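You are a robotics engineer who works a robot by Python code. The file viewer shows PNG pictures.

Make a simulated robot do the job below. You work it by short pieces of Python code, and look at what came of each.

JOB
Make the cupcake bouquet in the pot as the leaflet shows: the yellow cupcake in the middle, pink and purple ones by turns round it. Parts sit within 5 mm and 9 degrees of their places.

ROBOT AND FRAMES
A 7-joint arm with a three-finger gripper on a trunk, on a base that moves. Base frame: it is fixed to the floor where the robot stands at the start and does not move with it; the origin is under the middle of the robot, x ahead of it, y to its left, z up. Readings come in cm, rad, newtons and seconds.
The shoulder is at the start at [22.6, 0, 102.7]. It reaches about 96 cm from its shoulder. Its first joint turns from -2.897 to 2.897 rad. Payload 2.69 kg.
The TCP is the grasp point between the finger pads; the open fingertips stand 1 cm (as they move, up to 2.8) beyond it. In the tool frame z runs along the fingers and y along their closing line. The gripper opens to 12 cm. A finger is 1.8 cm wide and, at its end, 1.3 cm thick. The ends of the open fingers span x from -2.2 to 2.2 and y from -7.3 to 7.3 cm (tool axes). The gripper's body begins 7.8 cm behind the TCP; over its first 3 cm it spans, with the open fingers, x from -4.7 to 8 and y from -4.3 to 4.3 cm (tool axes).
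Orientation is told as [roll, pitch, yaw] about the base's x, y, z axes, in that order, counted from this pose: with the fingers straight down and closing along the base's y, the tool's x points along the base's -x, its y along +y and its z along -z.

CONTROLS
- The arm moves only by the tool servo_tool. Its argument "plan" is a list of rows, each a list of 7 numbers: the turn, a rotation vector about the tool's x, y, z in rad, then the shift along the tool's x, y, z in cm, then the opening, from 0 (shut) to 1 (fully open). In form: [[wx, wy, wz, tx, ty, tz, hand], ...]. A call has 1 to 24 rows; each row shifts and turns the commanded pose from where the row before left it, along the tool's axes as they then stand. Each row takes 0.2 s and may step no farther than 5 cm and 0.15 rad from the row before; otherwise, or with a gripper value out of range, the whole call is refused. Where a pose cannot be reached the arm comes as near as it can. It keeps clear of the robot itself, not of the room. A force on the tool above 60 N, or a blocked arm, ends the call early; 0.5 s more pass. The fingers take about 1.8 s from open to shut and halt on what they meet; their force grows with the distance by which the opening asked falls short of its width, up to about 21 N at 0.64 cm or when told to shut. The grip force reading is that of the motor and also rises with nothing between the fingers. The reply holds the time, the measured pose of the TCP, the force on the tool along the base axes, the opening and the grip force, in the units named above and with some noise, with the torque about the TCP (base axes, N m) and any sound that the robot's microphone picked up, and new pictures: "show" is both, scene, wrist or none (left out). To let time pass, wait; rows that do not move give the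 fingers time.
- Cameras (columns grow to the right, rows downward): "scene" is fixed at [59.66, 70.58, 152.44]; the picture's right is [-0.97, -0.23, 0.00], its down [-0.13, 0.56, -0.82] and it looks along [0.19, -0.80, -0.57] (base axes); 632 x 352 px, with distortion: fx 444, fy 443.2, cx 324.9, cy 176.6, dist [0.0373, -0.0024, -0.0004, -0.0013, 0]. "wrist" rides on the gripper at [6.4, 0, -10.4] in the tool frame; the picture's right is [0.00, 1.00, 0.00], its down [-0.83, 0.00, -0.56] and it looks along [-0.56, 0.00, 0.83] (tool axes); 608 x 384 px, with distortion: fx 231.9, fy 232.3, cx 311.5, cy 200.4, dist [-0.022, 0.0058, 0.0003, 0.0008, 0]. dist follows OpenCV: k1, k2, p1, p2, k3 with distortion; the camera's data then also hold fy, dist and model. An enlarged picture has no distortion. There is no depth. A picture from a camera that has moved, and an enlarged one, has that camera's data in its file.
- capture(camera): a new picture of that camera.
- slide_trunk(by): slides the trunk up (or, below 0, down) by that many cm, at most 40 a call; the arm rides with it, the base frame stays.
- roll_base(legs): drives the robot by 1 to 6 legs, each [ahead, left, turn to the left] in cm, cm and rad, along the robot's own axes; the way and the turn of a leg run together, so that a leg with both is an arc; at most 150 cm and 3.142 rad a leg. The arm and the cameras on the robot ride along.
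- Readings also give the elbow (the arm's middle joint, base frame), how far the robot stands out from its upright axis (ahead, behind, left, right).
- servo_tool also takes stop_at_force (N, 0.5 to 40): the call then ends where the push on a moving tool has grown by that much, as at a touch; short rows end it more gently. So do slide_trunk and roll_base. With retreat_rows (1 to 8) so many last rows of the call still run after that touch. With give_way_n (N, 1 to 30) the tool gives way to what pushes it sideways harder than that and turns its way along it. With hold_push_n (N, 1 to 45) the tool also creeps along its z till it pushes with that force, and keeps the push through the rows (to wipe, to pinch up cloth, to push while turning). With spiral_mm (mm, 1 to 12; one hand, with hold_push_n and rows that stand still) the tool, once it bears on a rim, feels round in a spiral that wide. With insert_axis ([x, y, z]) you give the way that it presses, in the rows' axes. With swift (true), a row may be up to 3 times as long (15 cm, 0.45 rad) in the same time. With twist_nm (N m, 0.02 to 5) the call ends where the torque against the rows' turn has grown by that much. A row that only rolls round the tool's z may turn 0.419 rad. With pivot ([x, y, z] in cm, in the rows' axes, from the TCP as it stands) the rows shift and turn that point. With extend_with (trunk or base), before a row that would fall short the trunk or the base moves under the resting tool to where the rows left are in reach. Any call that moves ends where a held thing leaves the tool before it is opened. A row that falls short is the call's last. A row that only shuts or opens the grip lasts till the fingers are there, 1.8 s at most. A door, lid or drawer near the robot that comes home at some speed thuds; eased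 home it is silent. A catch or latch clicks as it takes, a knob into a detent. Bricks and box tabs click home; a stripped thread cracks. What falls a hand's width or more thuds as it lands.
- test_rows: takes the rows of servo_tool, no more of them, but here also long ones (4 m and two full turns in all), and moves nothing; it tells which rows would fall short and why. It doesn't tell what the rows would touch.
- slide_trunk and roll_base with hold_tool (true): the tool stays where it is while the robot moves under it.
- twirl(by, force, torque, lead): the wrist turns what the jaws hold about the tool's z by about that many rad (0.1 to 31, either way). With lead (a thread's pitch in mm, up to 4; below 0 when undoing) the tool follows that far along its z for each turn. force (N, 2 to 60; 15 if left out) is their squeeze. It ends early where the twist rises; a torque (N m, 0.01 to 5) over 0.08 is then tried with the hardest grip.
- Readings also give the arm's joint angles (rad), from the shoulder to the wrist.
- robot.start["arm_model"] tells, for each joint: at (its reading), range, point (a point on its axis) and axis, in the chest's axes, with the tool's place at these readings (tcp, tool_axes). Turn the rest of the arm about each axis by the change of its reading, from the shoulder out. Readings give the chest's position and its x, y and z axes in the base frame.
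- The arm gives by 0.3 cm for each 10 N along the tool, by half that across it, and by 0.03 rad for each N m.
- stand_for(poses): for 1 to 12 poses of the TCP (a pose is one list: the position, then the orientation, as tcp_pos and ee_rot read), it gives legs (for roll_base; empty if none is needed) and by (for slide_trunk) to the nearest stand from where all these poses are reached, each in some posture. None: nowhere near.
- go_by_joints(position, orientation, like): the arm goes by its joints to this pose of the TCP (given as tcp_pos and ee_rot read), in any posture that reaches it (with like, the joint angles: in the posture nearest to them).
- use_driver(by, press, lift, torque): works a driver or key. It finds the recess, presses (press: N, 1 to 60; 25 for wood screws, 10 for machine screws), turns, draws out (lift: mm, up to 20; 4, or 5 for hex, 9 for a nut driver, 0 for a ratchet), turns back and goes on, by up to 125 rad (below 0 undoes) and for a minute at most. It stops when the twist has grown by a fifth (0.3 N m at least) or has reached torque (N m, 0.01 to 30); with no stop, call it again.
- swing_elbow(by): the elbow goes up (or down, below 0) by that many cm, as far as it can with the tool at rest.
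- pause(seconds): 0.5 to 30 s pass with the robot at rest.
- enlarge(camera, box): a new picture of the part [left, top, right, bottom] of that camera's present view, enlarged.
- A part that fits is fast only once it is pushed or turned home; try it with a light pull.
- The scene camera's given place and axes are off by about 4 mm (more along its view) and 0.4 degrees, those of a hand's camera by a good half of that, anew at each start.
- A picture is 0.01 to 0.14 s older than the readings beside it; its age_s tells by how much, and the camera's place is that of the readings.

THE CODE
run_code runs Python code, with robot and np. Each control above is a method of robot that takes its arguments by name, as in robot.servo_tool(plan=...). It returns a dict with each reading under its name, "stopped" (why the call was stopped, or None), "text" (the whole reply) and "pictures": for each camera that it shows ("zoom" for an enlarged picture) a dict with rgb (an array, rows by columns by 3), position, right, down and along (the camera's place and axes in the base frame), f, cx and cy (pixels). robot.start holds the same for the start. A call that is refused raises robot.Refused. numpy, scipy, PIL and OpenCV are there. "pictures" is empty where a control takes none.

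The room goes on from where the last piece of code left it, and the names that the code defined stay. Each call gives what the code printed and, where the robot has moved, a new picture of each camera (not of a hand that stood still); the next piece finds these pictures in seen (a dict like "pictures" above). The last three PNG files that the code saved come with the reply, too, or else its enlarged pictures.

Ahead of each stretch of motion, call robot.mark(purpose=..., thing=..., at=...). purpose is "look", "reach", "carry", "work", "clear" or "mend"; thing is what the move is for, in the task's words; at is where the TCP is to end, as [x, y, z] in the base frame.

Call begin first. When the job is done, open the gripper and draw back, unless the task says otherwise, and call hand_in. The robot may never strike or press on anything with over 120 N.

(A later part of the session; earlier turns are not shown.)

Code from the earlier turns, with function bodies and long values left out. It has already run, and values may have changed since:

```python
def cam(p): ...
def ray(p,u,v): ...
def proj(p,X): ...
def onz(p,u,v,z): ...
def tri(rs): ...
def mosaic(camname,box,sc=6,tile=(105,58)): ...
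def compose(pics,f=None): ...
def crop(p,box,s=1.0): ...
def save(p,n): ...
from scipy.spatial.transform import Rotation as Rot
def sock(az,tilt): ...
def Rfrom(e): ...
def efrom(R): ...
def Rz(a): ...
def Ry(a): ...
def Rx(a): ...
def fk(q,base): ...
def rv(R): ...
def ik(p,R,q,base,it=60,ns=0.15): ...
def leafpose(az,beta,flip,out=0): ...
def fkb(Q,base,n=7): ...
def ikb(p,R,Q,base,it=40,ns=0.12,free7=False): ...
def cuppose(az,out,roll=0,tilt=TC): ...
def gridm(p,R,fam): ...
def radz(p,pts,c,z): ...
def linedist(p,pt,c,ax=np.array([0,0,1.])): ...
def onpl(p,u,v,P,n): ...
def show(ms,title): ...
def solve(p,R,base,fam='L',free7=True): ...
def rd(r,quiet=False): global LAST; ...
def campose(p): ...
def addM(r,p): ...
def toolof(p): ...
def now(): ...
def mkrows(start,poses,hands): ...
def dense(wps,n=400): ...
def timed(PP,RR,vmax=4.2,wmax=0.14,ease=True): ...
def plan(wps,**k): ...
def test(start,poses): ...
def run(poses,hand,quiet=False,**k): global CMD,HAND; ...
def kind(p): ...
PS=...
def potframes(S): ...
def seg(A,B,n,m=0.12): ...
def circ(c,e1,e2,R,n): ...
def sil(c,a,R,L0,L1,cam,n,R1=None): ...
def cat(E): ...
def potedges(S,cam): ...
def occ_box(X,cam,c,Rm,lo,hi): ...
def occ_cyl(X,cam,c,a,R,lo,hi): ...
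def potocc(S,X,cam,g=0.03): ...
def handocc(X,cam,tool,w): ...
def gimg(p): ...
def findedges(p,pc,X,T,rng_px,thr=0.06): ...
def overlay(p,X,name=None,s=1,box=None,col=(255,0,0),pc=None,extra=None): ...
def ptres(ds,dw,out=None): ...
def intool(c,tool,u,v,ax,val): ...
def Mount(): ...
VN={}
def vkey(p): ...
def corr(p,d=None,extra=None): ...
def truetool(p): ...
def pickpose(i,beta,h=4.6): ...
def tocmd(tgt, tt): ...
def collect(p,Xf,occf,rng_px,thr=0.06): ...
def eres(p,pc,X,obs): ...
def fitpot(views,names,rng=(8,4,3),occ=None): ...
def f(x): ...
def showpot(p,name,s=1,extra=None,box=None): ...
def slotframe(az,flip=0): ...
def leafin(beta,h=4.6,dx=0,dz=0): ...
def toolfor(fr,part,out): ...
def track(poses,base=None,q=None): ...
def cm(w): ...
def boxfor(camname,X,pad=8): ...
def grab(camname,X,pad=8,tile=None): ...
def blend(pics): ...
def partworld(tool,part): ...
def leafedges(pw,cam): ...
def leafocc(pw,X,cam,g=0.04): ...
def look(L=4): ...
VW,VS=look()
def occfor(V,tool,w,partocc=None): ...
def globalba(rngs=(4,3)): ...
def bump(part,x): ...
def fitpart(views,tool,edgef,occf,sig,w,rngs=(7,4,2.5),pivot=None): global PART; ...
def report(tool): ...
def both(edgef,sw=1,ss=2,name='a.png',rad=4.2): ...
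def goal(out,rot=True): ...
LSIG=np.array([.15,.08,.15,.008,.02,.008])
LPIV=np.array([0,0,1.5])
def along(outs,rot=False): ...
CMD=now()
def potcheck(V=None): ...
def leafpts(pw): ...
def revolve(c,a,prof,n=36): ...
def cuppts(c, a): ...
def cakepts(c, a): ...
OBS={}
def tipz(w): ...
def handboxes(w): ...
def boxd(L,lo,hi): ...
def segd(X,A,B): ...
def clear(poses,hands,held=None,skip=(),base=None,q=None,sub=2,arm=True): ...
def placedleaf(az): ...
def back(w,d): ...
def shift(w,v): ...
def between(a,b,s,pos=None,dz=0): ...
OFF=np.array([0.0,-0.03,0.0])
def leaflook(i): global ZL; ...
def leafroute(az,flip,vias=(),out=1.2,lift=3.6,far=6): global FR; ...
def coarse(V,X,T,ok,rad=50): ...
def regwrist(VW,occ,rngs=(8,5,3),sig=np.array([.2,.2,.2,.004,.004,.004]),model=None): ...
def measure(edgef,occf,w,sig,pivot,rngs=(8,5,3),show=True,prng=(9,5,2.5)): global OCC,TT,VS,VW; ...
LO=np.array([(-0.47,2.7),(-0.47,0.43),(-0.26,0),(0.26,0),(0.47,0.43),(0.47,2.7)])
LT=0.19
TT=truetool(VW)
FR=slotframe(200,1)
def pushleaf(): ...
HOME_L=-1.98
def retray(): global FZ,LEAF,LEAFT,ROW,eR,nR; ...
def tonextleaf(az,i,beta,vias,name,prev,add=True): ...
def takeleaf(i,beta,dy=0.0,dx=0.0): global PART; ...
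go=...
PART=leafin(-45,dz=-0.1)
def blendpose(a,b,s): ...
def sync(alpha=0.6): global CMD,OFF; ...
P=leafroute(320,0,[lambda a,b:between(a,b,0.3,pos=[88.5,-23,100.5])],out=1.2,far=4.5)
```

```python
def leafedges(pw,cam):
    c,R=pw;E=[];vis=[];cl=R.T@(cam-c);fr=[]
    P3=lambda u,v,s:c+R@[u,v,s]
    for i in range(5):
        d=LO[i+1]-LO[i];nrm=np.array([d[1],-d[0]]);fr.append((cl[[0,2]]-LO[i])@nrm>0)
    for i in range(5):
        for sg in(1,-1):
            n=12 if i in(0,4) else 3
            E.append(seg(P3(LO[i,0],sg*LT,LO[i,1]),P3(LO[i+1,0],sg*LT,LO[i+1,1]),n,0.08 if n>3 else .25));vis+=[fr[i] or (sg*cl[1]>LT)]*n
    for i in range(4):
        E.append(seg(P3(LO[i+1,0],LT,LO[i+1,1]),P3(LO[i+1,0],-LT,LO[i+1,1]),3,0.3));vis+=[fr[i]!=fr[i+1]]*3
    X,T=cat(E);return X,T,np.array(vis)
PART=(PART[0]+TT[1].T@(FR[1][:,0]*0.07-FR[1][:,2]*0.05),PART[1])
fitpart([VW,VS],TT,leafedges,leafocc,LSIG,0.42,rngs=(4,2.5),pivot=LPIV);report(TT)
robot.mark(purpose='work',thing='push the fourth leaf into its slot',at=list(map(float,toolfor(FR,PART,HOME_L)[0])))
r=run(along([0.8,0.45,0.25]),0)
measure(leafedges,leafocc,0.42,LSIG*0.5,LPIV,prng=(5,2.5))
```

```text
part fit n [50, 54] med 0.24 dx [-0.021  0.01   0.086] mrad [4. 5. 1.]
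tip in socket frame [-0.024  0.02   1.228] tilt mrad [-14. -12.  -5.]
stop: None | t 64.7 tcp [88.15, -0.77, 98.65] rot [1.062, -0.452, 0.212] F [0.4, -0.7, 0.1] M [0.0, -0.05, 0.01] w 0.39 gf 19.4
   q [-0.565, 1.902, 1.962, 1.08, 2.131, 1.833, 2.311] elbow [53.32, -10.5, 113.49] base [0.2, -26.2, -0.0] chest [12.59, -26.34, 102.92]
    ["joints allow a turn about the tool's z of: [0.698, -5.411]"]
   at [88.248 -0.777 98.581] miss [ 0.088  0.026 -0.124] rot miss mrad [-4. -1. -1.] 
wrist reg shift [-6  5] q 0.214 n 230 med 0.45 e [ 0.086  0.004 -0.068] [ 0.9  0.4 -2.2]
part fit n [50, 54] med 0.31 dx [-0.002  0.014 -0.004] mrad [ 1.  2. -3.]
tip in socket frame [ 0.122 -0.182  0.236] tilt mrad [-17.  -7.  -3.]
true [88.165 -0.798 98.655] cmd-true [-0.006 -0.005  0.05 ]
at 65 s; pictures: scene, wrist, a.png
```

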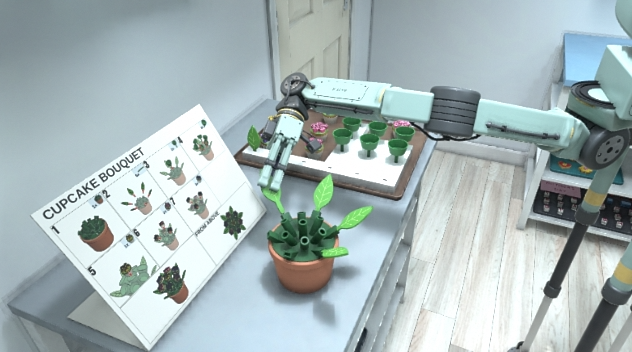

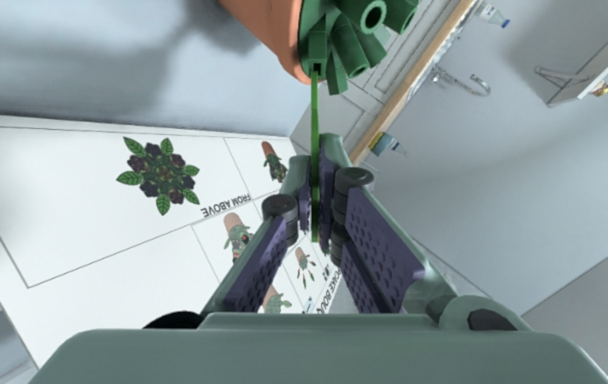

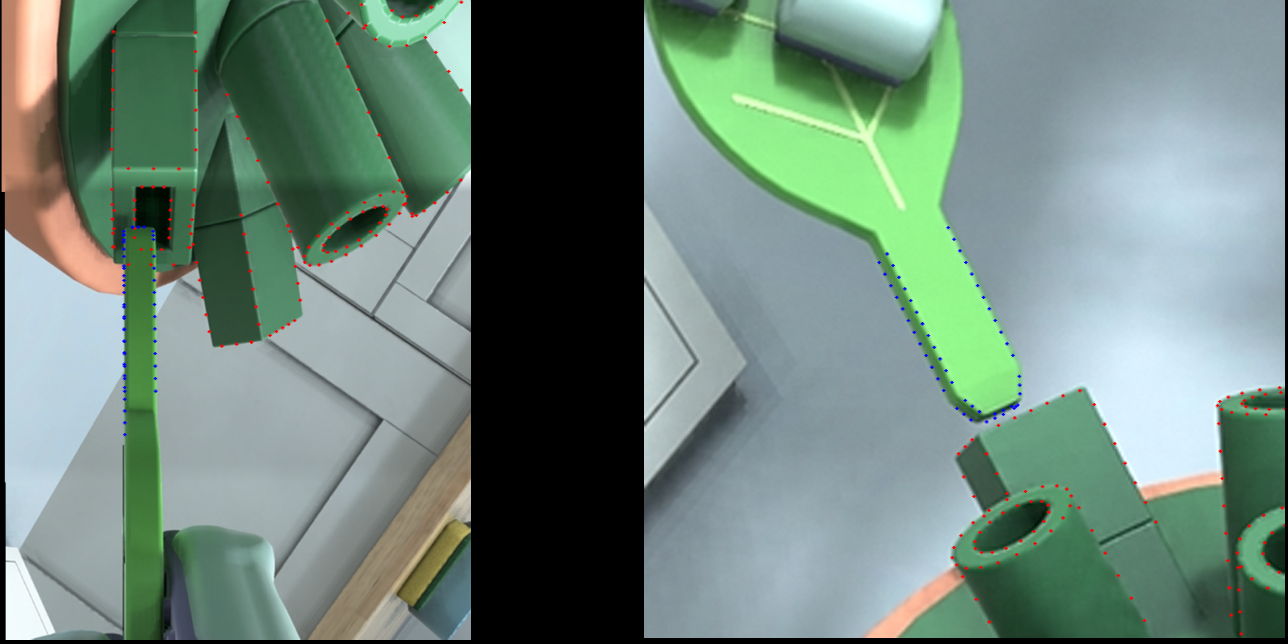

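```python
r=run([goal(0.2,True)],0)
measure(leafedges,leafocc,0.42,LSIG*0.3,LPIV,prng=(4,2.5))
```

```text
stop: None | t 65.3 tcp [87.98, -0.89, 98.65] rot [1.078, -0.437, 0.209] F [0.2, -1.2, -1.0] M [0.02, -0.03, 0.02] w 0.39 gf 19.2
   q [-0.559, 1.901, 1.97, 1.075, 2.131, 1.841, 2.321] elbow [53.49, -10.82, 113.42] base [0.2, -26.2, -0.0] chest [12.58, -26.34, 102.93]
    ["joints allow a turn about the tool's z of: [0.698, -5.411]"]
   at [88.13  -0.882 98.683] miss [ 0.055 -0.058 -0.042] rot miss mrad [-4.  0. -3.] 
wrist reg shift [-4 10] q 0.219 n 234 med 0.47 e [ 0.044 -0.11  -0.009] [ 0.1  0.1 -1. ]
part fit n [50, 54] med 0.34 dx [ 0.     0.005 -0.004] mrad [ 1.  0. -1.]
tip in socket frame [-0.035  0.014  0.164] tilt mrad [ 1. -2. -2.]
true [88.023 -0.834 98.653] cmd-true [0.051 0.01  0.072]
at 65 s; pictures: scene, wrist, a.png
```

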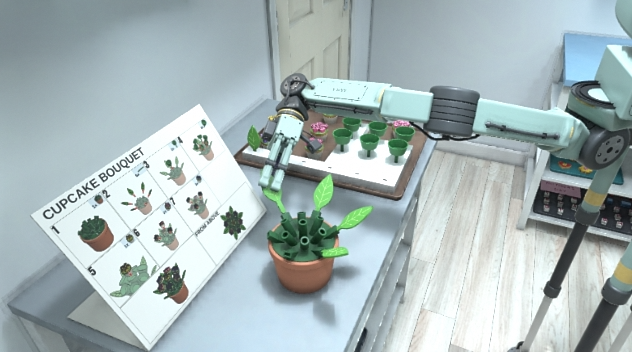

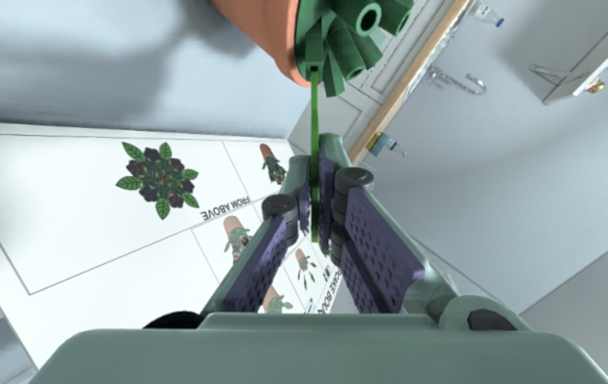

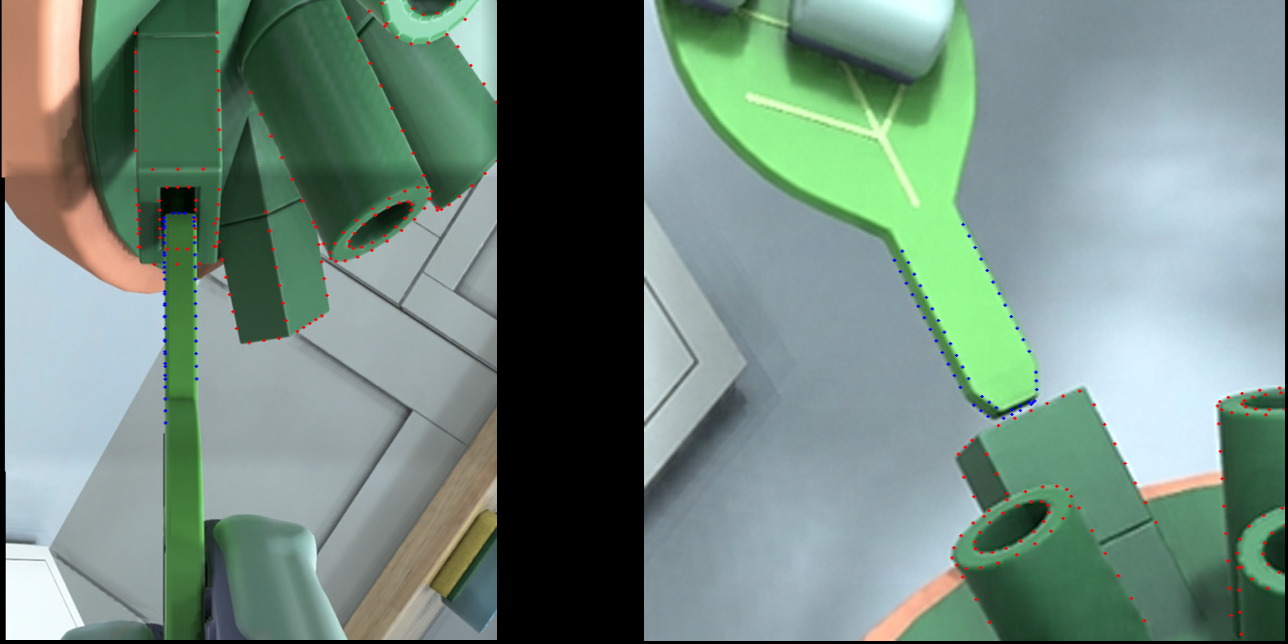

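```python
def pushleaf(first=(0.12,)):
    outs=list(first)+[0.0,-0.14,-0.35,-0.65,-1.0,-1.35,-1.6,-1.8,-1.92,-2.02,-2.1,-2.18,-2.26,-2.34]
    r=run(along(outs),0,stop_at_force=3.5)
    print('F in socket frame',FR[1].T@np.array(r['contact_force']))
    measure(leafedges,leafocc,0.42,LSIG*0.2,LPIV,prng=(3,));potcheck()
pushleaf(())
```

```text
stop: stopped in row 13: the force on the tool changed by as much as was asked; the commanded pose now lies on the row's line, as far along as the tool got | t 68.5 tcp [86.65, 0.21, 97.22] rot [1.079, -0.44, 0.211] F [1.9, -0.6, 0.8] M [0.01, -0.08, -0.06] w 0.39 gf 18.7
   q [-0.611, 1.902, 1.972, 1.154, 2.129, 1.841, 2.274] elbow [52.58, -9.12, 113.25] base [0.19, -26.2, -0.0] chest [12.59, -26.34, 102.92]
    ["joints allow a turn about the tool's z of: [0.698, -5.411]", "stopped in row 13: the force on the tool changed by as much as was asked; the commanded pose now lies on the row's line, as far along as the tool got"]
   at [86.779  0.294 97.368] miss [ 0.193 -0.168  0.192] rot miss mrad [-1. -4.  0.] STOPPED stopped in row 13: the force on the tool changed by as much as was asked; the commanded pose now lies on the row's line, as far along as the tool got
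F in socket frame [ 0.755 -0.501  1.946]
wrist reg shift [ 2 10] q 0.221 n 244 med 0.45 e [-0.048 -0.013 -0.038] [ 3.4 -0.1  0.2]
part fit n [8, 9] med 0.29 dx [ 0.008 -0.001 -0.008] mrad [ 0.  1. -0.]
tip in socket frame [-0.057 -0.015 -1.998] tilt mrad [0. 2. 3.]
true [86.743  0.26  97.302] cmd-true [0.036 0.034 0.067]
pot shift [-0.004 -0.01 ] deg -0.11 n 565
at 68 s; pictures: scene, wrist, a.png
```

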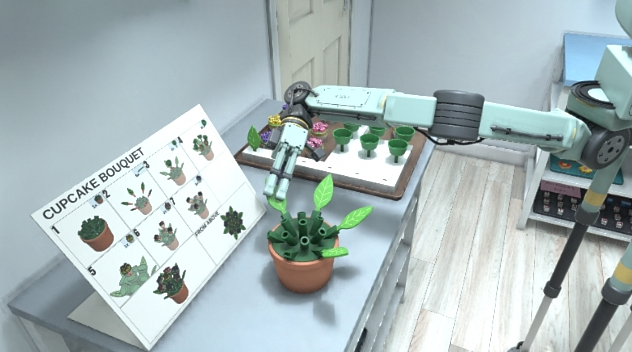

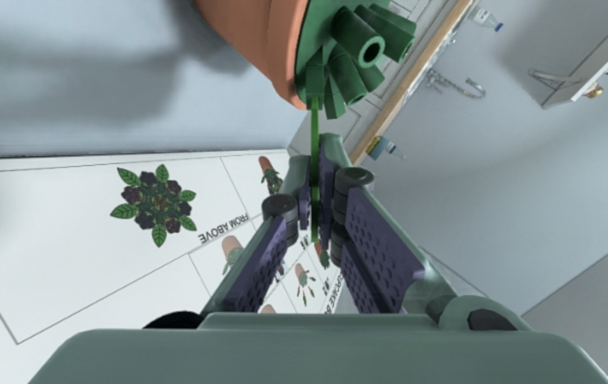

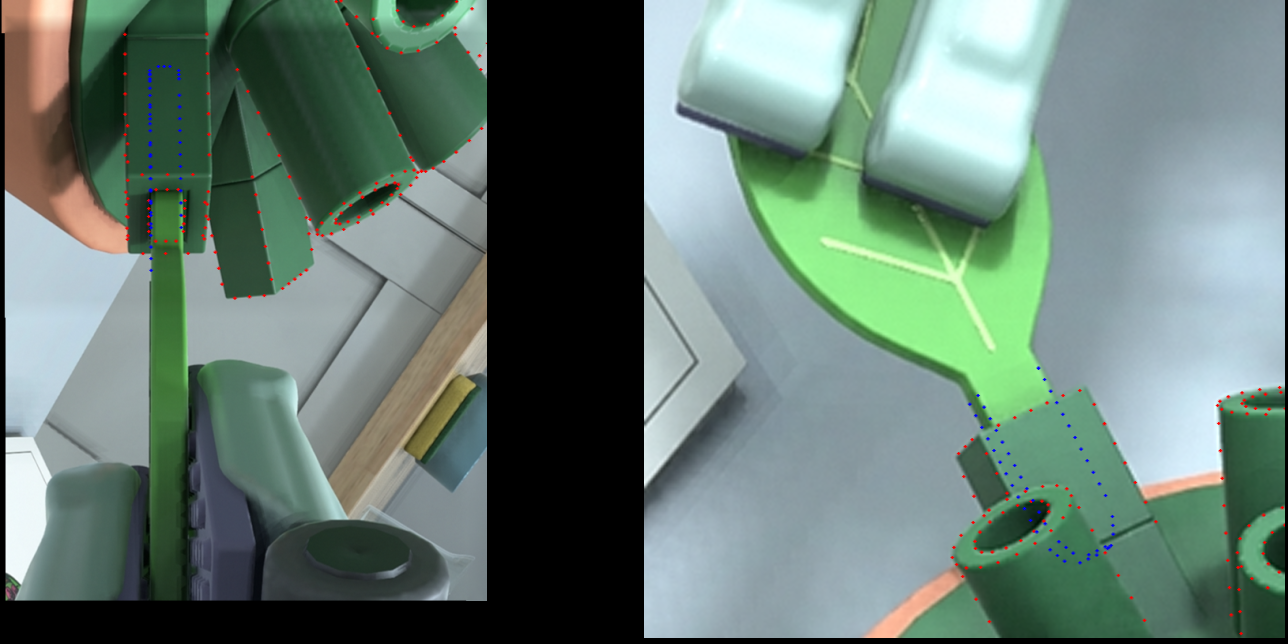

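```python
placedleaf(320)
LC=8.15;HOME_C=-3.0;AL=np.radians(16.5)
def sockframe(az,phi=0):
    rs,ls=potframes(PS)
    if az is None: return rs[0][0],Rz(np.radians(phi))
    c,t,a,n=rs[1+int(round((az-110)/60))%6]
    return c,np.stack([-n,t,a],1)@Rz(np.radians(phi))      # x = outward turned by phi
def cupin(mode,beta=0,depth=None):
    # part frame: x = toward the two-finger side, z = up; origin stem tip
    if mode=='B':
        d=depth or 1.5;a=np.array([0,-np.sin(AL),-np.cos(AL)]);rho=np.array([0,np.cos(AL),-np.sin(AL)]);rim=np.array([0,0,2.78-d/np.cos(AL)])-2.6*rho
    else:
        d=depth or 1.3;b=np.radians(-beta);a=-np.array([np.sin(b),0,np.cos(b)]);rho=np.array([0,1.,0]);rim=np.array([0,0,2.6-d])
    return rim-LC*a,np.stack([rho,np.cross(a,rho),a],1)
CH=1.5  # frosting top over the cup's rim when seated
def cakein(beta=0,d=0.9):
    b=np.radians(-beta);a=-np.array([np.sin(b),0,np.cos(b)]);rho=np.array([0,1.,0]);return np.array([0,0,2.62-d/np.cos(b)]),np.stack([rho,np.cross(a,rho),a],1)
def homecup(az):
    c,R=sockframe(az);return cuppts(c+R[:,2]*(LC+HOME_C),R[:,2])
def homecake(az):
    c,R=sockframe(az);return cakepts(c+R[:,2]*(LC+HOME_C+CH),R[:,2])
ALLL=np.vstack([leafpts((slotframe(a)[0]+slotframe(a)[1][:,2]*-2,slotframe(a)[1])) for a in range(20,360,60)])
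def hclear(T,w,X):
    L=(X-T[0])@T[1];return float(np.min([boxd(L,*b) for b in handboxes(w)]))
def margins(Ts,base,q7=False):
    P=np.array([t[0] for t in Ts]);R=np.array([t[1] for t in Ts]);best=np.full(len(Ts),-1.);QQ=np.zeros((len(Ts),7))
    for sd in([-1.2,1.9,1.0,1.7,1.0,1.6,0],[-0.6,1.9,1.6,1.3,1.6,1.6,0]):
        Q=np.tile(sd,(len(Ts),1)).astype(float);t,Rt,_,_=fkb(Q,base);Rd=Rt.transpose(0,2,1)@R;Q[:,6]+=np.arctan2(Rd[:,1,0]-Rd[:,0,1],Rd[:,0,0]+Rd[:,1,1])
        Q,m,_=ikb(P,R,Q,base,it=40,free7=True);m=np.where(Q[:,2]>0,m,-1);k=m>best;best[k]=m[k];QQ[k]=Q[k]
    QQ[:,6]=(QQ[:,6]+np.pi)%(2*np.pi)-np.pi
    return best,QQ
ORDER=[None,350,50,290,110,230,170]
COPT={}
for i,az in enumerate(ORDER):
    X=np.vstack([ALLL]+[homecup(a) for a in ORDER[:i]]);o=[]
    for mode,beta in [('B',0),('A',-15),('A',-28)]:
        for phi in range(-180,180,15):
            T=toolfor(sockframe(az,phi),cupin(mode,beta),HOME_C);c=hclear(T,1.4 if mode=='B' else 6.5,X)
            if c>0.35:o.append((mode,beta,phi,c))
    COPT[az]=o
for base in([20,-5,0],[25,-5,0],[25,-15,0],[20,-15,0]):
    print('base',base)
    for az in ORDER:
        o=COPT[az];Ts=[toolfor(sockframe(az,p),cupin(m,b),d) for d in(HOME_C,3.5) for m,b,p,c in o];m,Q=margins(Ts,base);m=m.reshape(2,-1).min(0)
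        s=''
        for mode in 'BA':
            idx=[i for i in np.argsort(-m) if o[i][0]==mode][:3];s+=' | '+' '.join('%s%d/%d c%.1f m%.2f q7 %.1f;'%(*o[i],m[i],Q[i,6]) for i in idx)
        print(az,s)
```

```text
base [20, -5, 0]
None  | B0/150 c5.7 m0.30 q7 1.5; B0/135 c5.8 m0.29 q7 1.8; B0/165 c5.5 m0.29 q7 1.2; | A-28/45 c5.6 m0.41 q7 -2.9; A-28/30 c5.8 m0.37 q7 -2.6; A-28/60 c5.4 m0.34 q7 3.0;
350  | B0/0 c0.9 m-1.00 q7 0.0; B0/15 c0.5 m-1.00 q7 0.0; B0/-120 c0.7 m-1.00 q7 0.0; | A-28/75 c1.1 m0.17 q7 2.9; A-28/60 c1.0 m0.16 q7 -3.1; A-28/90 c1.8 m0.15 q7 2.7;
50  | B0/120 c0.7 m0.18 q7 1.3; B0/105 c1.5 m0.17 q7 1.6; B0/90 c1.2 m0.14 q7 1.9; | A-28/105 c0.8 m0.09 q7 1.5; A-15/105 c0.8 m0.06 q7 1.6; A-28/-45 c0.6 m0.04 q7 -2.0;
290  | B0/-120 c0.7 m0.04 q7 0.8; B0/-105 c1.5 m0.02 q7 0.5; B0/-60 c0.6 m-1.00 q7 -0.4; | A-28/60 c0.4 m0.07 q7 -2.2; A-15/60 c0.6 m0.01 q7 -2.3; A-28/45 c0.9 m0.01 q7 -2.0;
110  | B0/45 c0.9 m0.42 q7 1.7; B0/60 c0.6 m0.42 q7 1.4; B0/30 c0.8 m0.40 q7 2.0; | A-28/-60 c0.4 m0.49 q7 -2.8; A-28/-45 c0.6 m0.42 q7 -3.1; A-15/-45 c0.7 m0.42 q7 -3.1;
230  | B0/-120 c0.7 m0.09 q7 2.0; B0/-105 c1.5 m0.02 q7 1.7; B0/-60 c0.6 m-1.00 q7 0.0; | A-15/60 c0.6 m0.08 q7 -1.4; A-15/45 c0.9 m0.05 q7 -1.2; A-28/60 c0.4 m0.05 q7 -1.3;
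170  | B0/-60 c0.4 m0.20 q7 2.4; B0/-45 c0.9 m0.13 q7 2.2; B0/-30 c0.8 m0.06 q7 1.9; | 
base [25, -5, 0]
None  | B0/150 c5.7 m0.29 q7 1.5; B0/135 c5.8 m0.29 q7 1.8; B0/120 c5.5 m0.27 q7 2.1; | A-28/30 c5.8 m0.36 q7 -2.6; A-28/45 c5.6 m0.32 q7 -2.9; A-28/15 c5.5 m0.30 q7 -2.4;
350  | B0/120 c0.7 m0.00 q7 2.2; B0/-105 c1.5 m-1.00 q7 -0.3; B0/0 c0.9 m-1.00 q7 0.0; | A-28/75 c1.1 m0.18 q7 2.9; A-28/60 c1.0 m0.17 q7 -3.1; A-28/90 c1.8 m0.16 q7 2.6;
50  | B0/120 c0.7 m0.18 q7 1.3; B0/105 c1.5 m0.18 q7 1.6; B0/90 c1.2 m0.15 q7 1.9; | A-28/105 c0.8 m0.10 q7 1.5; A-15/105 c0.8 m0.07 q7 1.6; A-28/-45 c0.6 m0.07 q7 -2.0;
290  | B0/-120 c0.7 m0.04 q7 0.7; B0/-105 c1.5 m0.01 q7 0.4; B0/-60 c0.6 m-1.00 q7 -0.5; | A-28/60 c0.4 m0.08 q7 -2.3; A-28/45 c0.9 m0.02 q7 -2.0; A-15/60 c0.6 m0.02 q7 -2.3;
110  | B0/45 c0.9 m0.39 q7 1.7; B0/30 c0.8 m0.36 q7 2.0; B0/60 c0.6 m0.34 q7 1.4; | A-28/-60 c0.4 m0.43 q7 -2.8; A-15/-45 c0.7 m0.39 q7 -3.1; A-28/-45 c0.6 m0.35 q7 -3.1;
230  | B0/-120 c0.7 m0.00 q7 2.0; B0/-60 c0.6 m-1.00 q7 0.0; B0/-90 c1.2 m-1.00 q7 0.0; | A-15/60 c0.6 m0.09 q7 -1.4; A-28/60 c0.4 m0.06 q7 -1.4; A-15/45 c0.9 m0.06 q7 -1.2;
170  | B0/-60 c0.4 m0.14 q7 2.5; B0/-45 c0.9 m0.07 q7 2.2; B0/-30 c0.8 m0.00 q7 1.9; | 
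base [25, -15, 0]
None  | B0/165 c5.5 m0.30 q7 1.5; B0/-180 c5.5 m0.30 q7 1.2; B0/150 c5.7 m0.28 q7 1.8; | A-28/60 c5.4 m0.39 q7 -2.9; A-28/75 c5.5 m0.36 q7 3.1; A-28/45 c5.6 m0.35 q7 -2.6;
350  | B0/0 c0.9 m-1.00 q7 0.0; B0/15 c0.5 m-1.00 q7 0.0; B0/-120 c0.7 m-1.00 q7 0.2; | A-28/90 c1.8 m0.16 q7 2.9; A-28/75 c1.1 m0.15 q7 -3.1; A-28/105 c1.6 m0.14 q7 2.6;
50  | B0/120 c0.7 m0.11 q7 1.6; B0/105 c1.5 m0.08 q7 1.9; B0/90 c1.2 m0.05 q7 2.2; | A-28/105 c0.8 m0.10 q7 1.8; A-28/120 c0.8 m0.04 q7 1.6; A-15/105 c0.8 m0.04 q7 1.9;
290  | B0/-120 c0.7 m0.08 q7 1.0; B0/-105 c1.5 m0.06 q7 0.7; B0/-90 c1.2 m0.03 q7 0.4; | A-28/60 c0.4 m0.05 q7 -2.0; A-15/60 c0.6 m0.02 q7 -2.0; A-28/45 c0.9 m0.00 q7 -1.7;
110  | B0/90 c1.2 m0.36 q7 1.1; B0/75 c0.7 m0.35 q7 1.4; B0/105 c1.5 m0.35 q7 0.8; | A-28/-45 c0.6 m0.40 q7 -2.8; A-28/-60 c0.4 m0.34 q7 -2.5; A-15/-45 c0.7 m0.31 q7 -2.8;
230  | B0/-120 c0.7 m0.13 q7 2.4; B0/-105 c1.5 m0.07 q7 2.1; B0/60 c0.4 m0.02 q7 -1.4; | A-15/60 c0.6 m0.12 q7 -1.1; A-15/45 c0.9 m0.10 q7 -0.8; A-28/60 c0.4 m0.06 q7 -1.0;
170  | B0/-60 c0.4 m0.39 q7 2.8; B0/-45 c0.9 m0.34 q7 2.5; B0/-30 c0.8 m0.27 q7 2.2; | 
base [20, -15, 0]
None  | B0/165 c5.5 m0.30 q7 1.5; B0/-180 c5.5 m0.29 q7 1.2; B0/150 c5.7 m0.29 q7 1.8; | A-28/75 c5.5 m0.42 q7 3.0; A-28/60 c5.4 m0.40 q7 -2.9; A-28/90 c5.8 m0.39 q7 2.7;
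350  | B0/15 c0.5 m-1.00 q7 0.0; B0/0 c0.9 m-1.00 q7 0.0; B0/-120 c0.7 m-1.00 q7 0.3; | A-28/90 c1.8 m0.15 q7 2.9; A-28/75 c1.1 m0.14 q7 -3.1; A-28/105 c1.6 m0.14 q7 2.6;
50  | B0/120 c0.7 m0.10 q7 1.6; B0/105 c1.5 m0.07 q7 1.9; B0/90 c1.2 m0.03 q7 2.2; | A-28/105 c0.8 m0.09 q7 1.8; A-28/120 c0.8 m0.03 q7 1.6; A-15/105 c0.8 m0.03 q7 1.9;
290  | B0/-120 c0.7 m0.08 q7 1.1; B0/-105 c1.5 m0.06 q7 0.7; B0/-90 c1.2 m0.04 q7 0.4; | A-28/60 c0.4 m0.05 q7 -1.9; A-15/60 c0.6 m0.01 q7 -2.0; A-15/-120 c0.7 m-1.00 q7 1.0;
110  | B0/90 c1.2 m0.38 q7 1.0; B0/75 c0.7 m0.38 q7 1.4; B0/105 c1.5 m0.37 q7 0.7; | A-28/-45 c0.6 m0.44 q7 -2.8; A-28/-60 c0.4 m0.37 q7 -2.5; A-15/-45 c0.7 m0.33 q7 -2.8;
230  | B0/-120 c0.7 m0.22 q7 2.3; B0/-105 c1.5 m0.15 q7 2.1; B0/-90 c1.2 m0.07 q7 1.8; | A-15/60 c0.6 m0.12 q7 -1.1; A-15/45 c0.9 m0.09 q7 -0.8; A-28/60 c0.4 m0.06 q7 -1.0;
170  | B0/-60 c0.4 m0.44 q7 2.7; B0/-45 c0.9 m0.39 q7 2.4; B0/-30 c0.8 m0.31 q7 2.2; |
at 68 s; pictures: none, as the robot has not moved
```

```python
def margins(Ts,base,fam='R'):
    P=np.array([t[0] for t in Ts]);R=np.array([t[1] for t in Ts]);best=np.full(len(Ts),-1.);QQ=np.zeros((len(Ts),7));sg=1 if fam=='L' else -1
    for sd in([-1.2,1.9,1.0,1.7,1.0,1.6,0],[-0.6,1.9,1.6,1.3,1.6,1.6,0]):
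        Q=np.tile(np.array(sd)*[sg,1,sg,1,sg,1,1],(len(Ts),1)).astype(float);Q[:,0]-=np.arctan2(P[:,1]-base[1],P[:,0]-base[0]-22.6)
        t,Rt,_,_=fkb(Q,base);Rd=Rt.transpose(0,2,1)@R;Q[:,6]+=np.arctan2(Rd[:,1,0]-Rd[:,0,1],Rd[:,0,0]+Rd[:,1,1])
        Q,m,_=ikb(P,R,Q,base,it=40,free7=True);m=np.where(Q[:,2]*sg>0,m,-1);k=m>best;best[k]=m[k];QQ[k]=Q[k]
    QQ[:,6]=(QQ[:,6]+np.pi)%(2*np.pi)-np.pi
    return best,QQ
for b in(-45,-50,-55,-60):
    Ts=[toolfor(slotframe(80,1),leafin(b),d) for d in(-2,1,5)];m,Q=margins(Ts,[0.2,-26.2,0],'L');print('L80',b,m.round(2),Q[0].round(2),round(hclear(Ts[0],2.6,OBS['L@140']),2))
STS=[[20,-20,0],[25,-20,0],[25,-10,0],[20,-10,0],[25,0,0],[20,0,0]]
for base in STS:
    Ts=[toolfor(slotframe(20,0),leafin(b),d) for b in(-45,-55) for d in(-2,4)];m,Q=margins(Ts,base);print('R20',base,m.round(2),Q[0].round(2),Q[2].round(2))
print('leaflet clearance',[round(hclear(toolfor(slotframe(20,0),leafin(b),5),2.6,OBS['leaflet']),1) for b in(-45,-55)])
def cupopts(ORDER):
    C={}
    for i,az in enumerate(ORDER):
        X=np.vstack([ALLL]+[homecup(a) for a in ORDER[:i]]);o=[]
        for mode,beta in [('B',0),('A',-15),('A',-28)]:
            for phi in range(-180,180,15):
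                T=toolfor(sockframe(az,phi),cupin(mode,beta),HOME_C);c=hclear(T,1.4 if mode=='B' else 6.5,X)
                if c>0.35:o.append((mode,beta,phi,c))
        C[az]=o
    return C
ORDER=[None,50,350,110,170,290,230];COPT=cupopts(ORDER)
for base in([25,-15,0],[20,-10,0],[22,0,0]):
    print('base',base)
    for az in ORDER:
        o=COPT[az];Ts=[toolfor(sockframe(az,p),cupin(m,b),d) for d in(HOME_C,3.5) for m,b,p,c in o];m,Q=margins(Ts,base);m=m.reshape(2,-1).min(0)
        s=''
        for mode in 'BA':
            idx=[i for i in np.argsort(-m) if o[i][0]==mode and m[i]>0][:3];s+=' | '+' '.join('%s%d/%d c%.1f m%.2f q7 %.1f;'%(*o[i],m[i],Q[i,6]) for i in idx)
        print(az,s)
```

```text
L80 -45 [-1. -1. -1.] [0. 0. 0. 0. 0. 0. 0.] 3.85
L80 -50 [-1. -1. -1.] [0. 0. 0. 0. 0. 0. 0.] 3.14
L80 -55 [ 0.44 -1.   -1.  ] [-1.19  1.49  1.06  0.47  0.87  1.52 -2.76] 2.53
L80 -60 [ 0.64  0.34 -1.  ] [-1.3   1.4   1.03  0.73  0.9   1.37 -2.85] 2.06
R20 [20, -20, 0] [ 0.13 -1.    0.28  0.1 ] [ 0.12  1.61 -1.48  0.84 -0.48  1.88  2.59] [ 0.24  1.46 -1.29  1.04 -0.58  1.73  2.71]
R20 [25, -20, 0] [0.26 0.12 0.39 0.28] [ 0.25  1.52 -1.36  1.18 -0.55  1.75  2.75] [ 0.34  1.38 -1.24  1.32 -0.64  1.62  2.84]
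R20 [25, -10, 0] [0.21 0.09 0.31 0.22] [ 0.48  1.57 -1.45  1.31 -0.46  1.8   2.67] [ 0.57  1.42 -1.32  1.42 -0.54  1.69  2.77]
R20 [20, -10, 0] [ 0.1  -1.    0.22  0.08] [ 0.35  1.65 -1.57  1.02 -0.39  1.91  2.52] [ 0.46  1.5  -1.39  1.15 -0.48  1.79  2.64]
R20 [25, 0, 0] [0.12 0.01 0.21 0.13] [ 0.68  1.67 -1.57  1.35 -0.37  1.89  2.51] [ 0.76  1.52 -1.44  1.43 -0.41  1.8   2.62]
R20 [20, 0, 0] [ 0.02 -1.    0.12 -1.  ] [ 0.53  1.74 -1.72  1.07 -0.3   1.99  2.37] [ 0.63  1.6  -1.53  1.17 -0.36  1.89  2.5 ]
leaflet clearance [-0.1, -0.1]
base [25, -15, 0]
None  | B0/-90 c5.7 m0.30 q7 1.6; B0/-75 c5.5 m0.29 q7 1.3; B0/-105 c5.8 m0.29 q7 1.9; | A-28/-165 c5.5 m0.41 q7 2.9; A-28/-150 c5.8 m0.37 q7 2.6; A-28/-180 c5.4 m0.37 q7 -3.1;
50  | B0/-120 c0.7 m0.01 q7 1.1; | A-28/120 c0.8 m0.19 q7 -3.0; A-28/105 c1.6 m0.18 q7 -2.7; A-28/90 c1.8 m0.15 q7 -2.4;
350  | B0/-105 c1.5 m0.26 q7 1.8; B0/-120 c0.7 m0.26 q7 2.1; B0/-90 c1.2 m0.25 q7 1.5; | A-28/-120 c0.8 m0.11 q7 1.9; A-15/-120 c0.7 m0.09 q7 1.9; A-15/60 c0.5 m0.05 q7 -1.1;
110  | B0/120 c0.7 m0.01 q7 2.6; | A-28/105 c0.8 m0.13 q7 2.7; A-28/120 c0.8 m0.09 q7 2.4; A-15/105 c0.8 m0.03 q7 2.7;
170  | B0/120 c0.7 m0.12 q7 1.6; B0/105 c1.5 m0.06 q7 1.9; B0/90 c1.2 m0.01 q7 2.2; | A-28/105 c0.8 m0.11 q7 1.8; A-15/105 c0.8 m0.09 q7 1.9; A-15/120 c0.9 m0.05 q7 1.7;
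290  | B0/0 c0.9 m0.48 q7 0.8; B0/15 c0.5 m0.44 q7 0.5; B0/-15 c0.5 m0.40 q7 1.1; | A-15/-105 c0.5 m0.42 q7 2.8; A-15/-120 c0.7 m0.37 q7 3.1; A-28/-120 c0.8 m0.29 q7 3.0;
230  | B0/60 c0.4 m0.03 q7 1.1; | 
base [20, -10, 0]
None  | B0/-90 c5.7 m0.29 q7 1.4; B0/-105 c5.8 m0.29 q7 1.7; B0/-120 c5.5 m0.28 q7 2.0; | A-28/-180 c5.4 m0.41 q7 2.9; A-28/-165 c5.5 m0.39 q7 2.6; A-28/165 c5.6 m0.39 q7 -3.0;
50  |  | A-28/105 c1.6 m0.17 q7 -2.9; A-28/120 c0.8 m0.16 q7 3.1; A-28/90 c1.8 m0.15 q7 -2.6;
350  | B0/-120 c0.7 m0.21 q7 1.9; B0/-105 c1.5 m0.20 q7 1.6; B0/-90 c1.2 m0.18 q7 1.3; | A-15/60 c0.5 m0.02 q7 -1.3; A-28/60 c0.4 m0.02 q7 -1.3;
110  | B0/120 c0.7 m0.03 q7 2.4; B0/105 c1.5 m0.01 q7 2.7; | A-28/105 c0.8 m0.12 q7 2.5; A-28/120 c0.8 m0.07 q7 2.3; A-15/105 c0.8 m0.03 q7 2.6;
170  | B0/120 c0.7 m0.14 q7 1.3; B0/105 c1.5 m0.07 q7 1.6; B0/90 c1.2 m0.01 q7 1.9; | A-28/105 c0.8 m0.11 q7 1.6; A-15/105 c0.8 m0.11 q7 1.7; A-15/120 c0.9 m0.07 q7 1.5;
290  | B0/-30 c0.8 m0.49 q7 1.2; B0/-15 c0.5 m0.45 q7 0.9; B0/-45 c0.9 m0.44 q7 1.5; | A-15/-120 c0.7 m0.49 q7 2.9; A-28/-120 c0.8 m0.46 q7 2.8; A-15/-105 c0.5 m0.45 q7 2.6;
230  | B0/60 c0.4 m0.17 q7 0.8; B0/45 c0.9 m0.09 q7 1.1; B0/30 c0.8 m0.02 q7 1.4; | 
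base [22, 0, 0]
None  | B0/-105 c5.8 m0.30 q7 1.5; B0/-120 c5.5 m0.30 q7 1.8; B0/-90 c5.7 m0.29 q7 1.2; | A-28/-180 c5.4 m0.40 q7 2.7; A-28/-165 c5.5 m0.35 q7 2.4; A-28/165 c5.6 m0.31 q7 3.0;
50  |  | A-28/105 c1.6 m0.17 q7 -3.0; A-28/90 c1.8 m0.16 q7 -2.7; A-28/120 c0.8 m0.16 q7 3.0;
350  | B0/-120 c0.7 m0.17 q7 1.7; B0/-105 c1.5 m0.16 q7 1.4; B0/-90 c1.2 m0.13 q7 1.1; | A-28/60 c0.4 m0.03 q7 -1.3; A-15/60 c0.5 m0.02 q7 -1.4;
110  | B0/120 c0.7 m0.05 q7 2.4; B0/105 c1.5 m0.02 q7 2.7; | A-28/105 c0.8 m0.13 q7 2.5; A-28/120 c0.8 m0.07 q7 2.2; A-15/105 c0.8 m0.04 q7 2.5;
170  | B0/120 c0.7 m0.03 q7 1.0; | A-15/105 c0.8 m0.13 q7 1.5; A-28/105 c0.8 m0.12 q7 1.5; A-15/120 c0.9 m0.09 q7 1.3;
290  | B0/-45 c0.9 m0.43 q7 1.3; B0/-60 c0.6 m0.41 q7 1.6; B0/-30 c0.8 m0.39 q7 1.0; | A-28/-120 c0.8 m0.49 q7 2.6; A-15/-120 c0.7 m0.39 q7 2.6; A-15/-105 c0.5 m0.36 q7 2.4;
230  | B0/60 c0.4 m0.20 q7 0.5; B0/45 c0.9 m0.13 q7 0.8; B0/30 c0.8 m0.06 q7 1.0; |
at 68 s; pictures: none, as the robot has not moved
```

```python
for base in([20,3,0],[20,8,0],[22,10,0],[18,15,0],[20,22,0]):
    for b in(-45,-52):
        Ts=[toolfor(slotframe(20,1),leafin(b),d) for d in(-2,4)]+[shift(toolfor(slotframe(20,1),leafin(b),4),[0,0,6])];m,Q=margins(Ts,base,'L');print('L20',base,b,m.round(2),Q[0].round(2),Q[2,6].round(2),'leaflet',round(hclear(Ts[1],2.6,OBS['leaflet']),1))
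    for b in(-15,-25):
        Ts=[toolfor(slotframe(80,1),leafin(b),d) for d in(-2,5)]+[pickpose(5,b)];m,Q=margins(Ts,base,'L');print('   L80',b,m.round(2),Q[0].round(2),Q[1,6].round(2),'pick elbow',fk(Q[2],base)[2][3].round(0))
```

```text
L20 [20, 3, 0] -45 [0.22 0.1  0.04] [-1.17  1.57  1.43  1.31  0.47  1.79 -2.68] -2.68 leaflet 8.1
L20 [20, 3, 0] -52 [0.29 0.19 0.15] [-1.23  1.46  1.34  1.38  0.52  1.72 -2.75] -2.77 leaflet 8.7
   L80 -15 [0.44 0.34 0.42] [-1.65  1.46  1.25  1.78  0.72  1.56  2.92] 3.02 pick elbow [ 78.  -1. 109.]
   L80 -25 [0.56 0.46 0.44] [-1.74  1.36  1.2   1.91  0.82  1.45  2.85] 2.94 pick elbow [ 78.   3. 109.]
L20 [20, 8, 0] -45 [0.3  0.2  0.15] [-1.14  1.49  1.35  1.42  0.55  1.71 -2.8 ] -2.8 leaflet 8.1
L20 [20, 8, 0] -52 [0.37 0.29 0.25] [-1.2   1.39  1.28  1.5   0.6   1.63 -2.86] -2.88 leaflet 8.7
   L80 -15 [0.51 0.41 0.42] [-1.62  1.41  1.21  1.91  0.78  1.5   2.79] 2.89 pick elbow [ 77.  -2. 109.]
   L80 -25 [0.53 0.53 0.43] [-1.7   1.3   1.17  2.04  0.89  1.39  2.71] 2.81 pick elbow [ 78.   2. 109.]
L20 [22, 10, 0] -45 [0.35 0.26 0.21] [-1.18  1.44  1.31  1.55  0.58  1.66 -2.88] -2.88 leaflet 8.1
L20 [22, 10, 0] -52 [0.42 0.34 0.31] [-1.23  1.34  1.26  1.62  0.63  1.59 -2.93] -2.95 leaflet 8.7
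   L80 -15 [0.53 0.43 0.42] [-1.65  1.38  1.2   2.01  0.79  1.47  2.73] 2.83 pick elbow [ 79.  -0. 109.]
   L80 -25 [0.43 0.55 0.43] [-1.74  1.27  1.16  2.13  0.9   1.38  2.66] 2.76 pick elbow [ 80.   3. 109.]
L20 [18, 15, 0] -45 [0.38 0.29 0.24] [-1.02  1.42  1.27  1.46  0.64  1.62 -2.92] -2.91 leaflet 8.1
L20 [18, 15, 0] -52 [0.47 0.39 0.35] [-1.08  1.32  1.22  1.55  0.69  1.54 -2.97] -2.98 leaflet 8.7
   L80 -15 [ 0.56  0.5  -1.  ] [-1.49  1.35  1.17  2.01  0.89  1.41  2.61] 2.71 pick elbow [44. 15. 67.]
   L80 -25 [0.43 0.6  0.44] [-1.58  1.27  1.16  2.14  1.01  1.29  2.54] 2.64 pick elbow [ 73.  -1. 108.]
L20 [20, 22, 0] -45 [0.5  0.42 0.38] [-0.97  1.34  1.21  1.63  0.74  1.51 -3.08] -3.08 leaflet 8.1
L20 [20, 22, 0] -52 [0.59 0.51 0.48] [-1.02  1.25  1.18  1.72  0.8   1.42 -3.12] -3.14 leaflet 8.7
   L80 -15 [ 0.39  0.54 -1.  ] [-1.43  1.3   1.15  2.18  0.99  1.32  2.41] 2.52 pick elbow [46. 22. 67.]
   L80 -25 [ 0.26  0.41 -1.  ] [-1.52  1.24  1.15  2.31  1.12  1.21  2.33] 2.44 pick elbow [46. 22. 67.]
at 68 s; pictures: none, as the robot has not moved
```

```python
def tonextleaf(az,i,beta,vias,name,prev,add=True,dirn=None):
    if add: placedleaf(az)
    sync();pk=pickpose(i,beta);pre=back(pk,7);a=FR[1][:,2] if dirn is None else dirn;o1=shift(CMD,a*7.5)
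    P=plan([CMD,shift(CMD,a*3),o1]+[v(o1,pre) for v in vias]+[pre]);print(len(P),test(CMD,P));clear(P,0.22)
    def go():
        robot.mark(purpose='clear',thing=prev,at=list(map(float,P[2][0])))
        run([CMD]+P[:3],0.22,quiet=True)
        robot.mark(purpose='reach',thing=name,at=list(map(float,pk[0])))
        run(P[3:],0.22);leaflook(i)
    return go
d=FR[1][:,2]-CMD[1][:,2];d/=np.linalg.norm(d)
go=tonextleaf(320,4,-48,[lambda a,b:between(a,b,0.55,dz=1.5)],'fifth leaf','fourth leaf',add=False,dirn=d)
```

```text
14 every row is in reach
  ik err 0.0 margin 0.11 q end [-0.87  1.64  1.42  1.77  2.08  1.1   2.28] elbow zmin 106.0
  clear {'hand': {('L@320'): (1.06, 0), ('leaf4'): (3.77, 13), ('pot'): (3.83, 0), ('L@260'): (5.04, 0)}, 'part': {}, 'arm': {}}
at 68 s; pictures: scene, wrist
```

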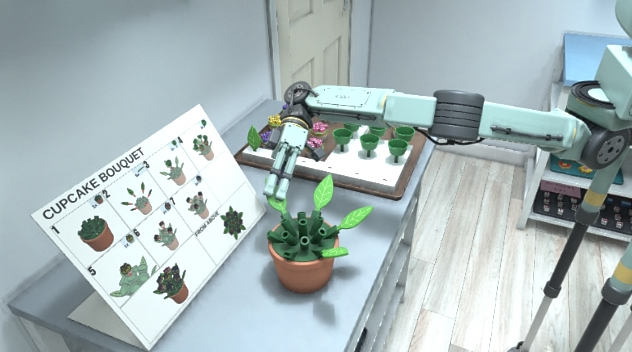

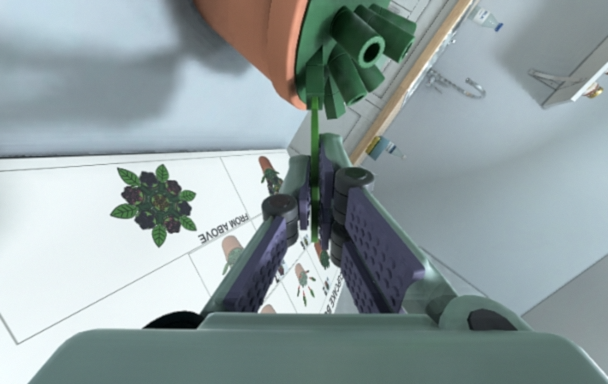

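```python
go()
```

```text
at [ 89.207  -6.433 101.503] miss [-0.036 -0.086 -0.009] rot miss mrad [-3.  1. -2.] 
stop: None | t 72.8 tcp [90.34, -29.37, 94.95] rot [0.002, -0.839, -0.149] F [0.4, 0.3, -0.1] M [0.0, -0.03, 0.0] w 2.62 gf 0.1
   q [-0.881, 1.691, 1.47, 1.768, 2.054, 1.058, 2.243] elbow [47.93, -0.99, 107.67] base [0.2, -26.2, -0.0] chest [12.66, -26.28, 102.97]
    ["joints allow a turn about the tool's z of: [0.873, -5.934]"]
   at [ 90.435 -29.468  95.105] miss [-0.128 -0.159  0.091] rot miss mrad [-0. -1.  3.] 
slot in tool [ 3.426  0.159 11.714]
at 73 s; pictures: scene, wrist, a.png
```

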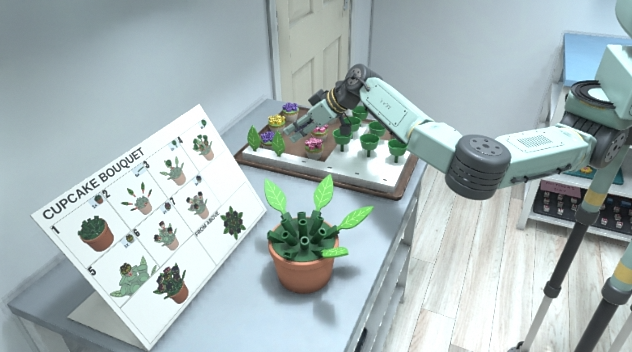

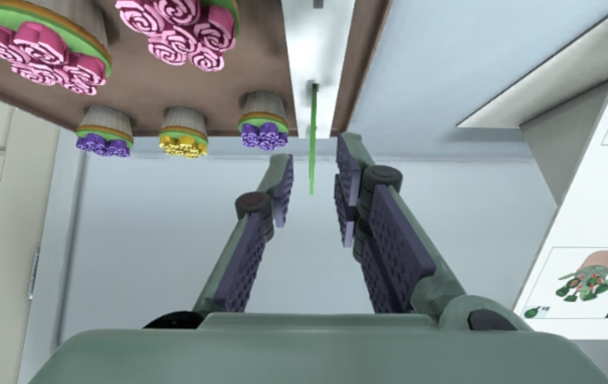

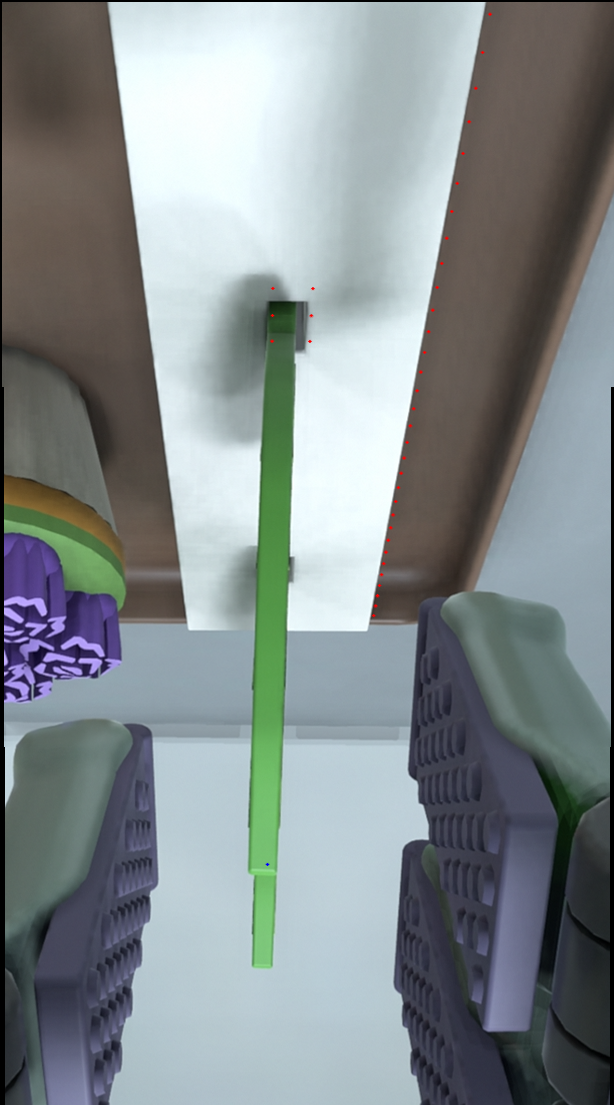

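```python
takeleaf(4,-48,dy=-0.02,dx=0.1)
PART=leafin(-48,dz=-0.15)
def clearq(Qs,bases,w,held=None,skip=()):
    poses=[fk(q,b)[:2] for q,b in zip(Qs,bases)];clear(poses,w/12,held,skip,arm=False,sub=1)
    names=[k for k in OBS if k not in skip];best={}
    for i,(q,b) in enumerate(zip(Qs,bases)):
        t,R,Pj,A=fk(q,b)
        for k in names:
            X=OBS[k];d=np.min([segd(X,Pj[1],Pj[3])-7.5,segd(X,Pj[3],Pj[5])-7,segd(X,Pj[5],Pj[6])-7])
            if d<best.get(k,(99,))[0]:best[k]=(round(float(d),1),i)
    print('  arm',dict(sorted(best.items(),key=lambda z:z[1])[:4]))
    P=np.array([p for p,R in poses]);print('  dev from line',segd(P,P[0],P[-1]+1e-6).max().round(1),'sink',(min(P[0,2],P[-1,2])-P[:,2].min()).round(1));return P
FR=slotframe(20,1);B0=[0.2,-26.2,0];B1=[20,7,0];dB=np.array([B1[0]-B0[0],B1[1]-B0[1],0])
U=shift(CMD,[0,0,8]);qU=track(plan([CMD,U]))[-1,:7]
for dz in(4,6):
    F=shift(toolfor(FR,PART,4),[-1,1,dz]);m,Q=margins([F],B1,'L');qI=Q[0];I=shift(F,-dB);print(dz,m,qI,I[0],F[0])
    Qs=np.linspace(qU,qI,30);P=clearq(Qs,[B0]*30,0.42,leafpts(PART));print(P[::4].round(0).tolist())
    clearq([qI]*25,np.linspace(B0,B1,25),0.42,leafpts(PART))
```

```text
clear {'hand': {('foam'): (2.24, 4), ('U1'): (2.48, 4), ('leaf5'): (4.02, 4), ('cup2'): (4.32, 3)}, 'part': {}, 'arm': {}}
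stop: None | t 75.3 tcp [95.66, -30.11, 90.18] rot [-0.003, -0.834, -0.15] F [0.5, 0.2, -0.6] M [0.02, -0.03, 0.02] w 0.39 gf 18.6
   q [-0.766, 1.625, 1.545, 1.567, 2.094, 0.962, 2.309] elbow [51.25, -4.01, 104.86] base [0.2, -26.2, -0.0] chest [12.66, -26.28, 102.97]
    ['mean force: [0.09, -0.09, -0.14]', "joints allow a turn about the tool's z of: [0.873, -5.934]"]
   at [ 95.743 -29.982  90.264] miss [-0.056  0.165 -0.066] rot miss mrad [-2.  4. -4.] 
4 [0.189] [-1.063  1.631  1.321  1.165  0.425  1.818 -2.787] [ 72.603 -17.292 104.987] [ 92.403  15.908 104.987]
  clear {'hand': {('L@260'): (0.7, 25)}, 'part': {('foam'): (4.19, 4), ('K1'): (4.29, 6), ('U1'): (5.32, 0)}, 'arm': {}}
  arm {'L@260': (4.8, 24), 'L@200': (5.2, 29), 'L@320': (9.7, 24), 'pot': (11.2, 29)}
  dev from line 7.8 sink 4.8
[[96.0, -30.0, 98.0], [93.0, -27.0, 96.0], [90.0, -24.0, 94.0], [87.0, -23.0, 93.0], [83.0, -22.0, 94.0], [80.0, -21.0, 97.0], [76.0, -20.0, 100.0], [73.0, -18.0, 104.0]]
  clear {'hand': {('L@260'): (3.52, 9), ('L@320'): (5.0, 15)}, 'part': {('L@260'): (0.96, 11), ('pot'): (4.78, 19), ('L@320'): (5.49, 17)}, 'arm': {}}
  arm {'L@140': (3.6, 11), 'L@200': (5.0, 2), 'L@260': (5.9, 0), 'L@320': (8.7, 5)}
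  dev from line 0.0 sink 0.0
6 [0.171] [-1.052  1.656  1.3    1.141  0.408  1.836 -2.812] [ 72.603 -17.292 106.987] [ 92.403  15.908 106.987]
  clear {'hand': {('L@260'): (2.08, 25)}, 'part': {('foam'): (4.49, 4), ('K1'): (4.55, 6), ('U1'): (5.32, 0)}, 'arm': {}}
  arm {'L@260': (6.4, 23), 'L@200': (6.6, 27), 'L@320': (10.9, 22), 'L@140': (12.5, 29)}
  dev from line 7.6 sink 4.0
[[96.0, -30.0, 98.0], [93.0, -27.0, 96.0], [90.0, -24.0, 94.0], [87.0, -23.0, 94.0], [83.0, -22.0, 96.0], [80.0, -21.0, 98.0], [77.0, -20.0, 102.0], [73.0, -18.0, 106.0]]
  clear {'hand': {('L@260'): (5.18, 9)}, 'part': {('L@260'): (2.96, 11)}, 'arm': {}}
  arm {'L@140': (4.9, 11), 'L@200': (6.4, 2), 'L@260': (7.9, 0), 'L@320': (10.4, 5)}
  dev from line 0.0 sink 0.0
at 75 s; pictures: scene, wrist
```

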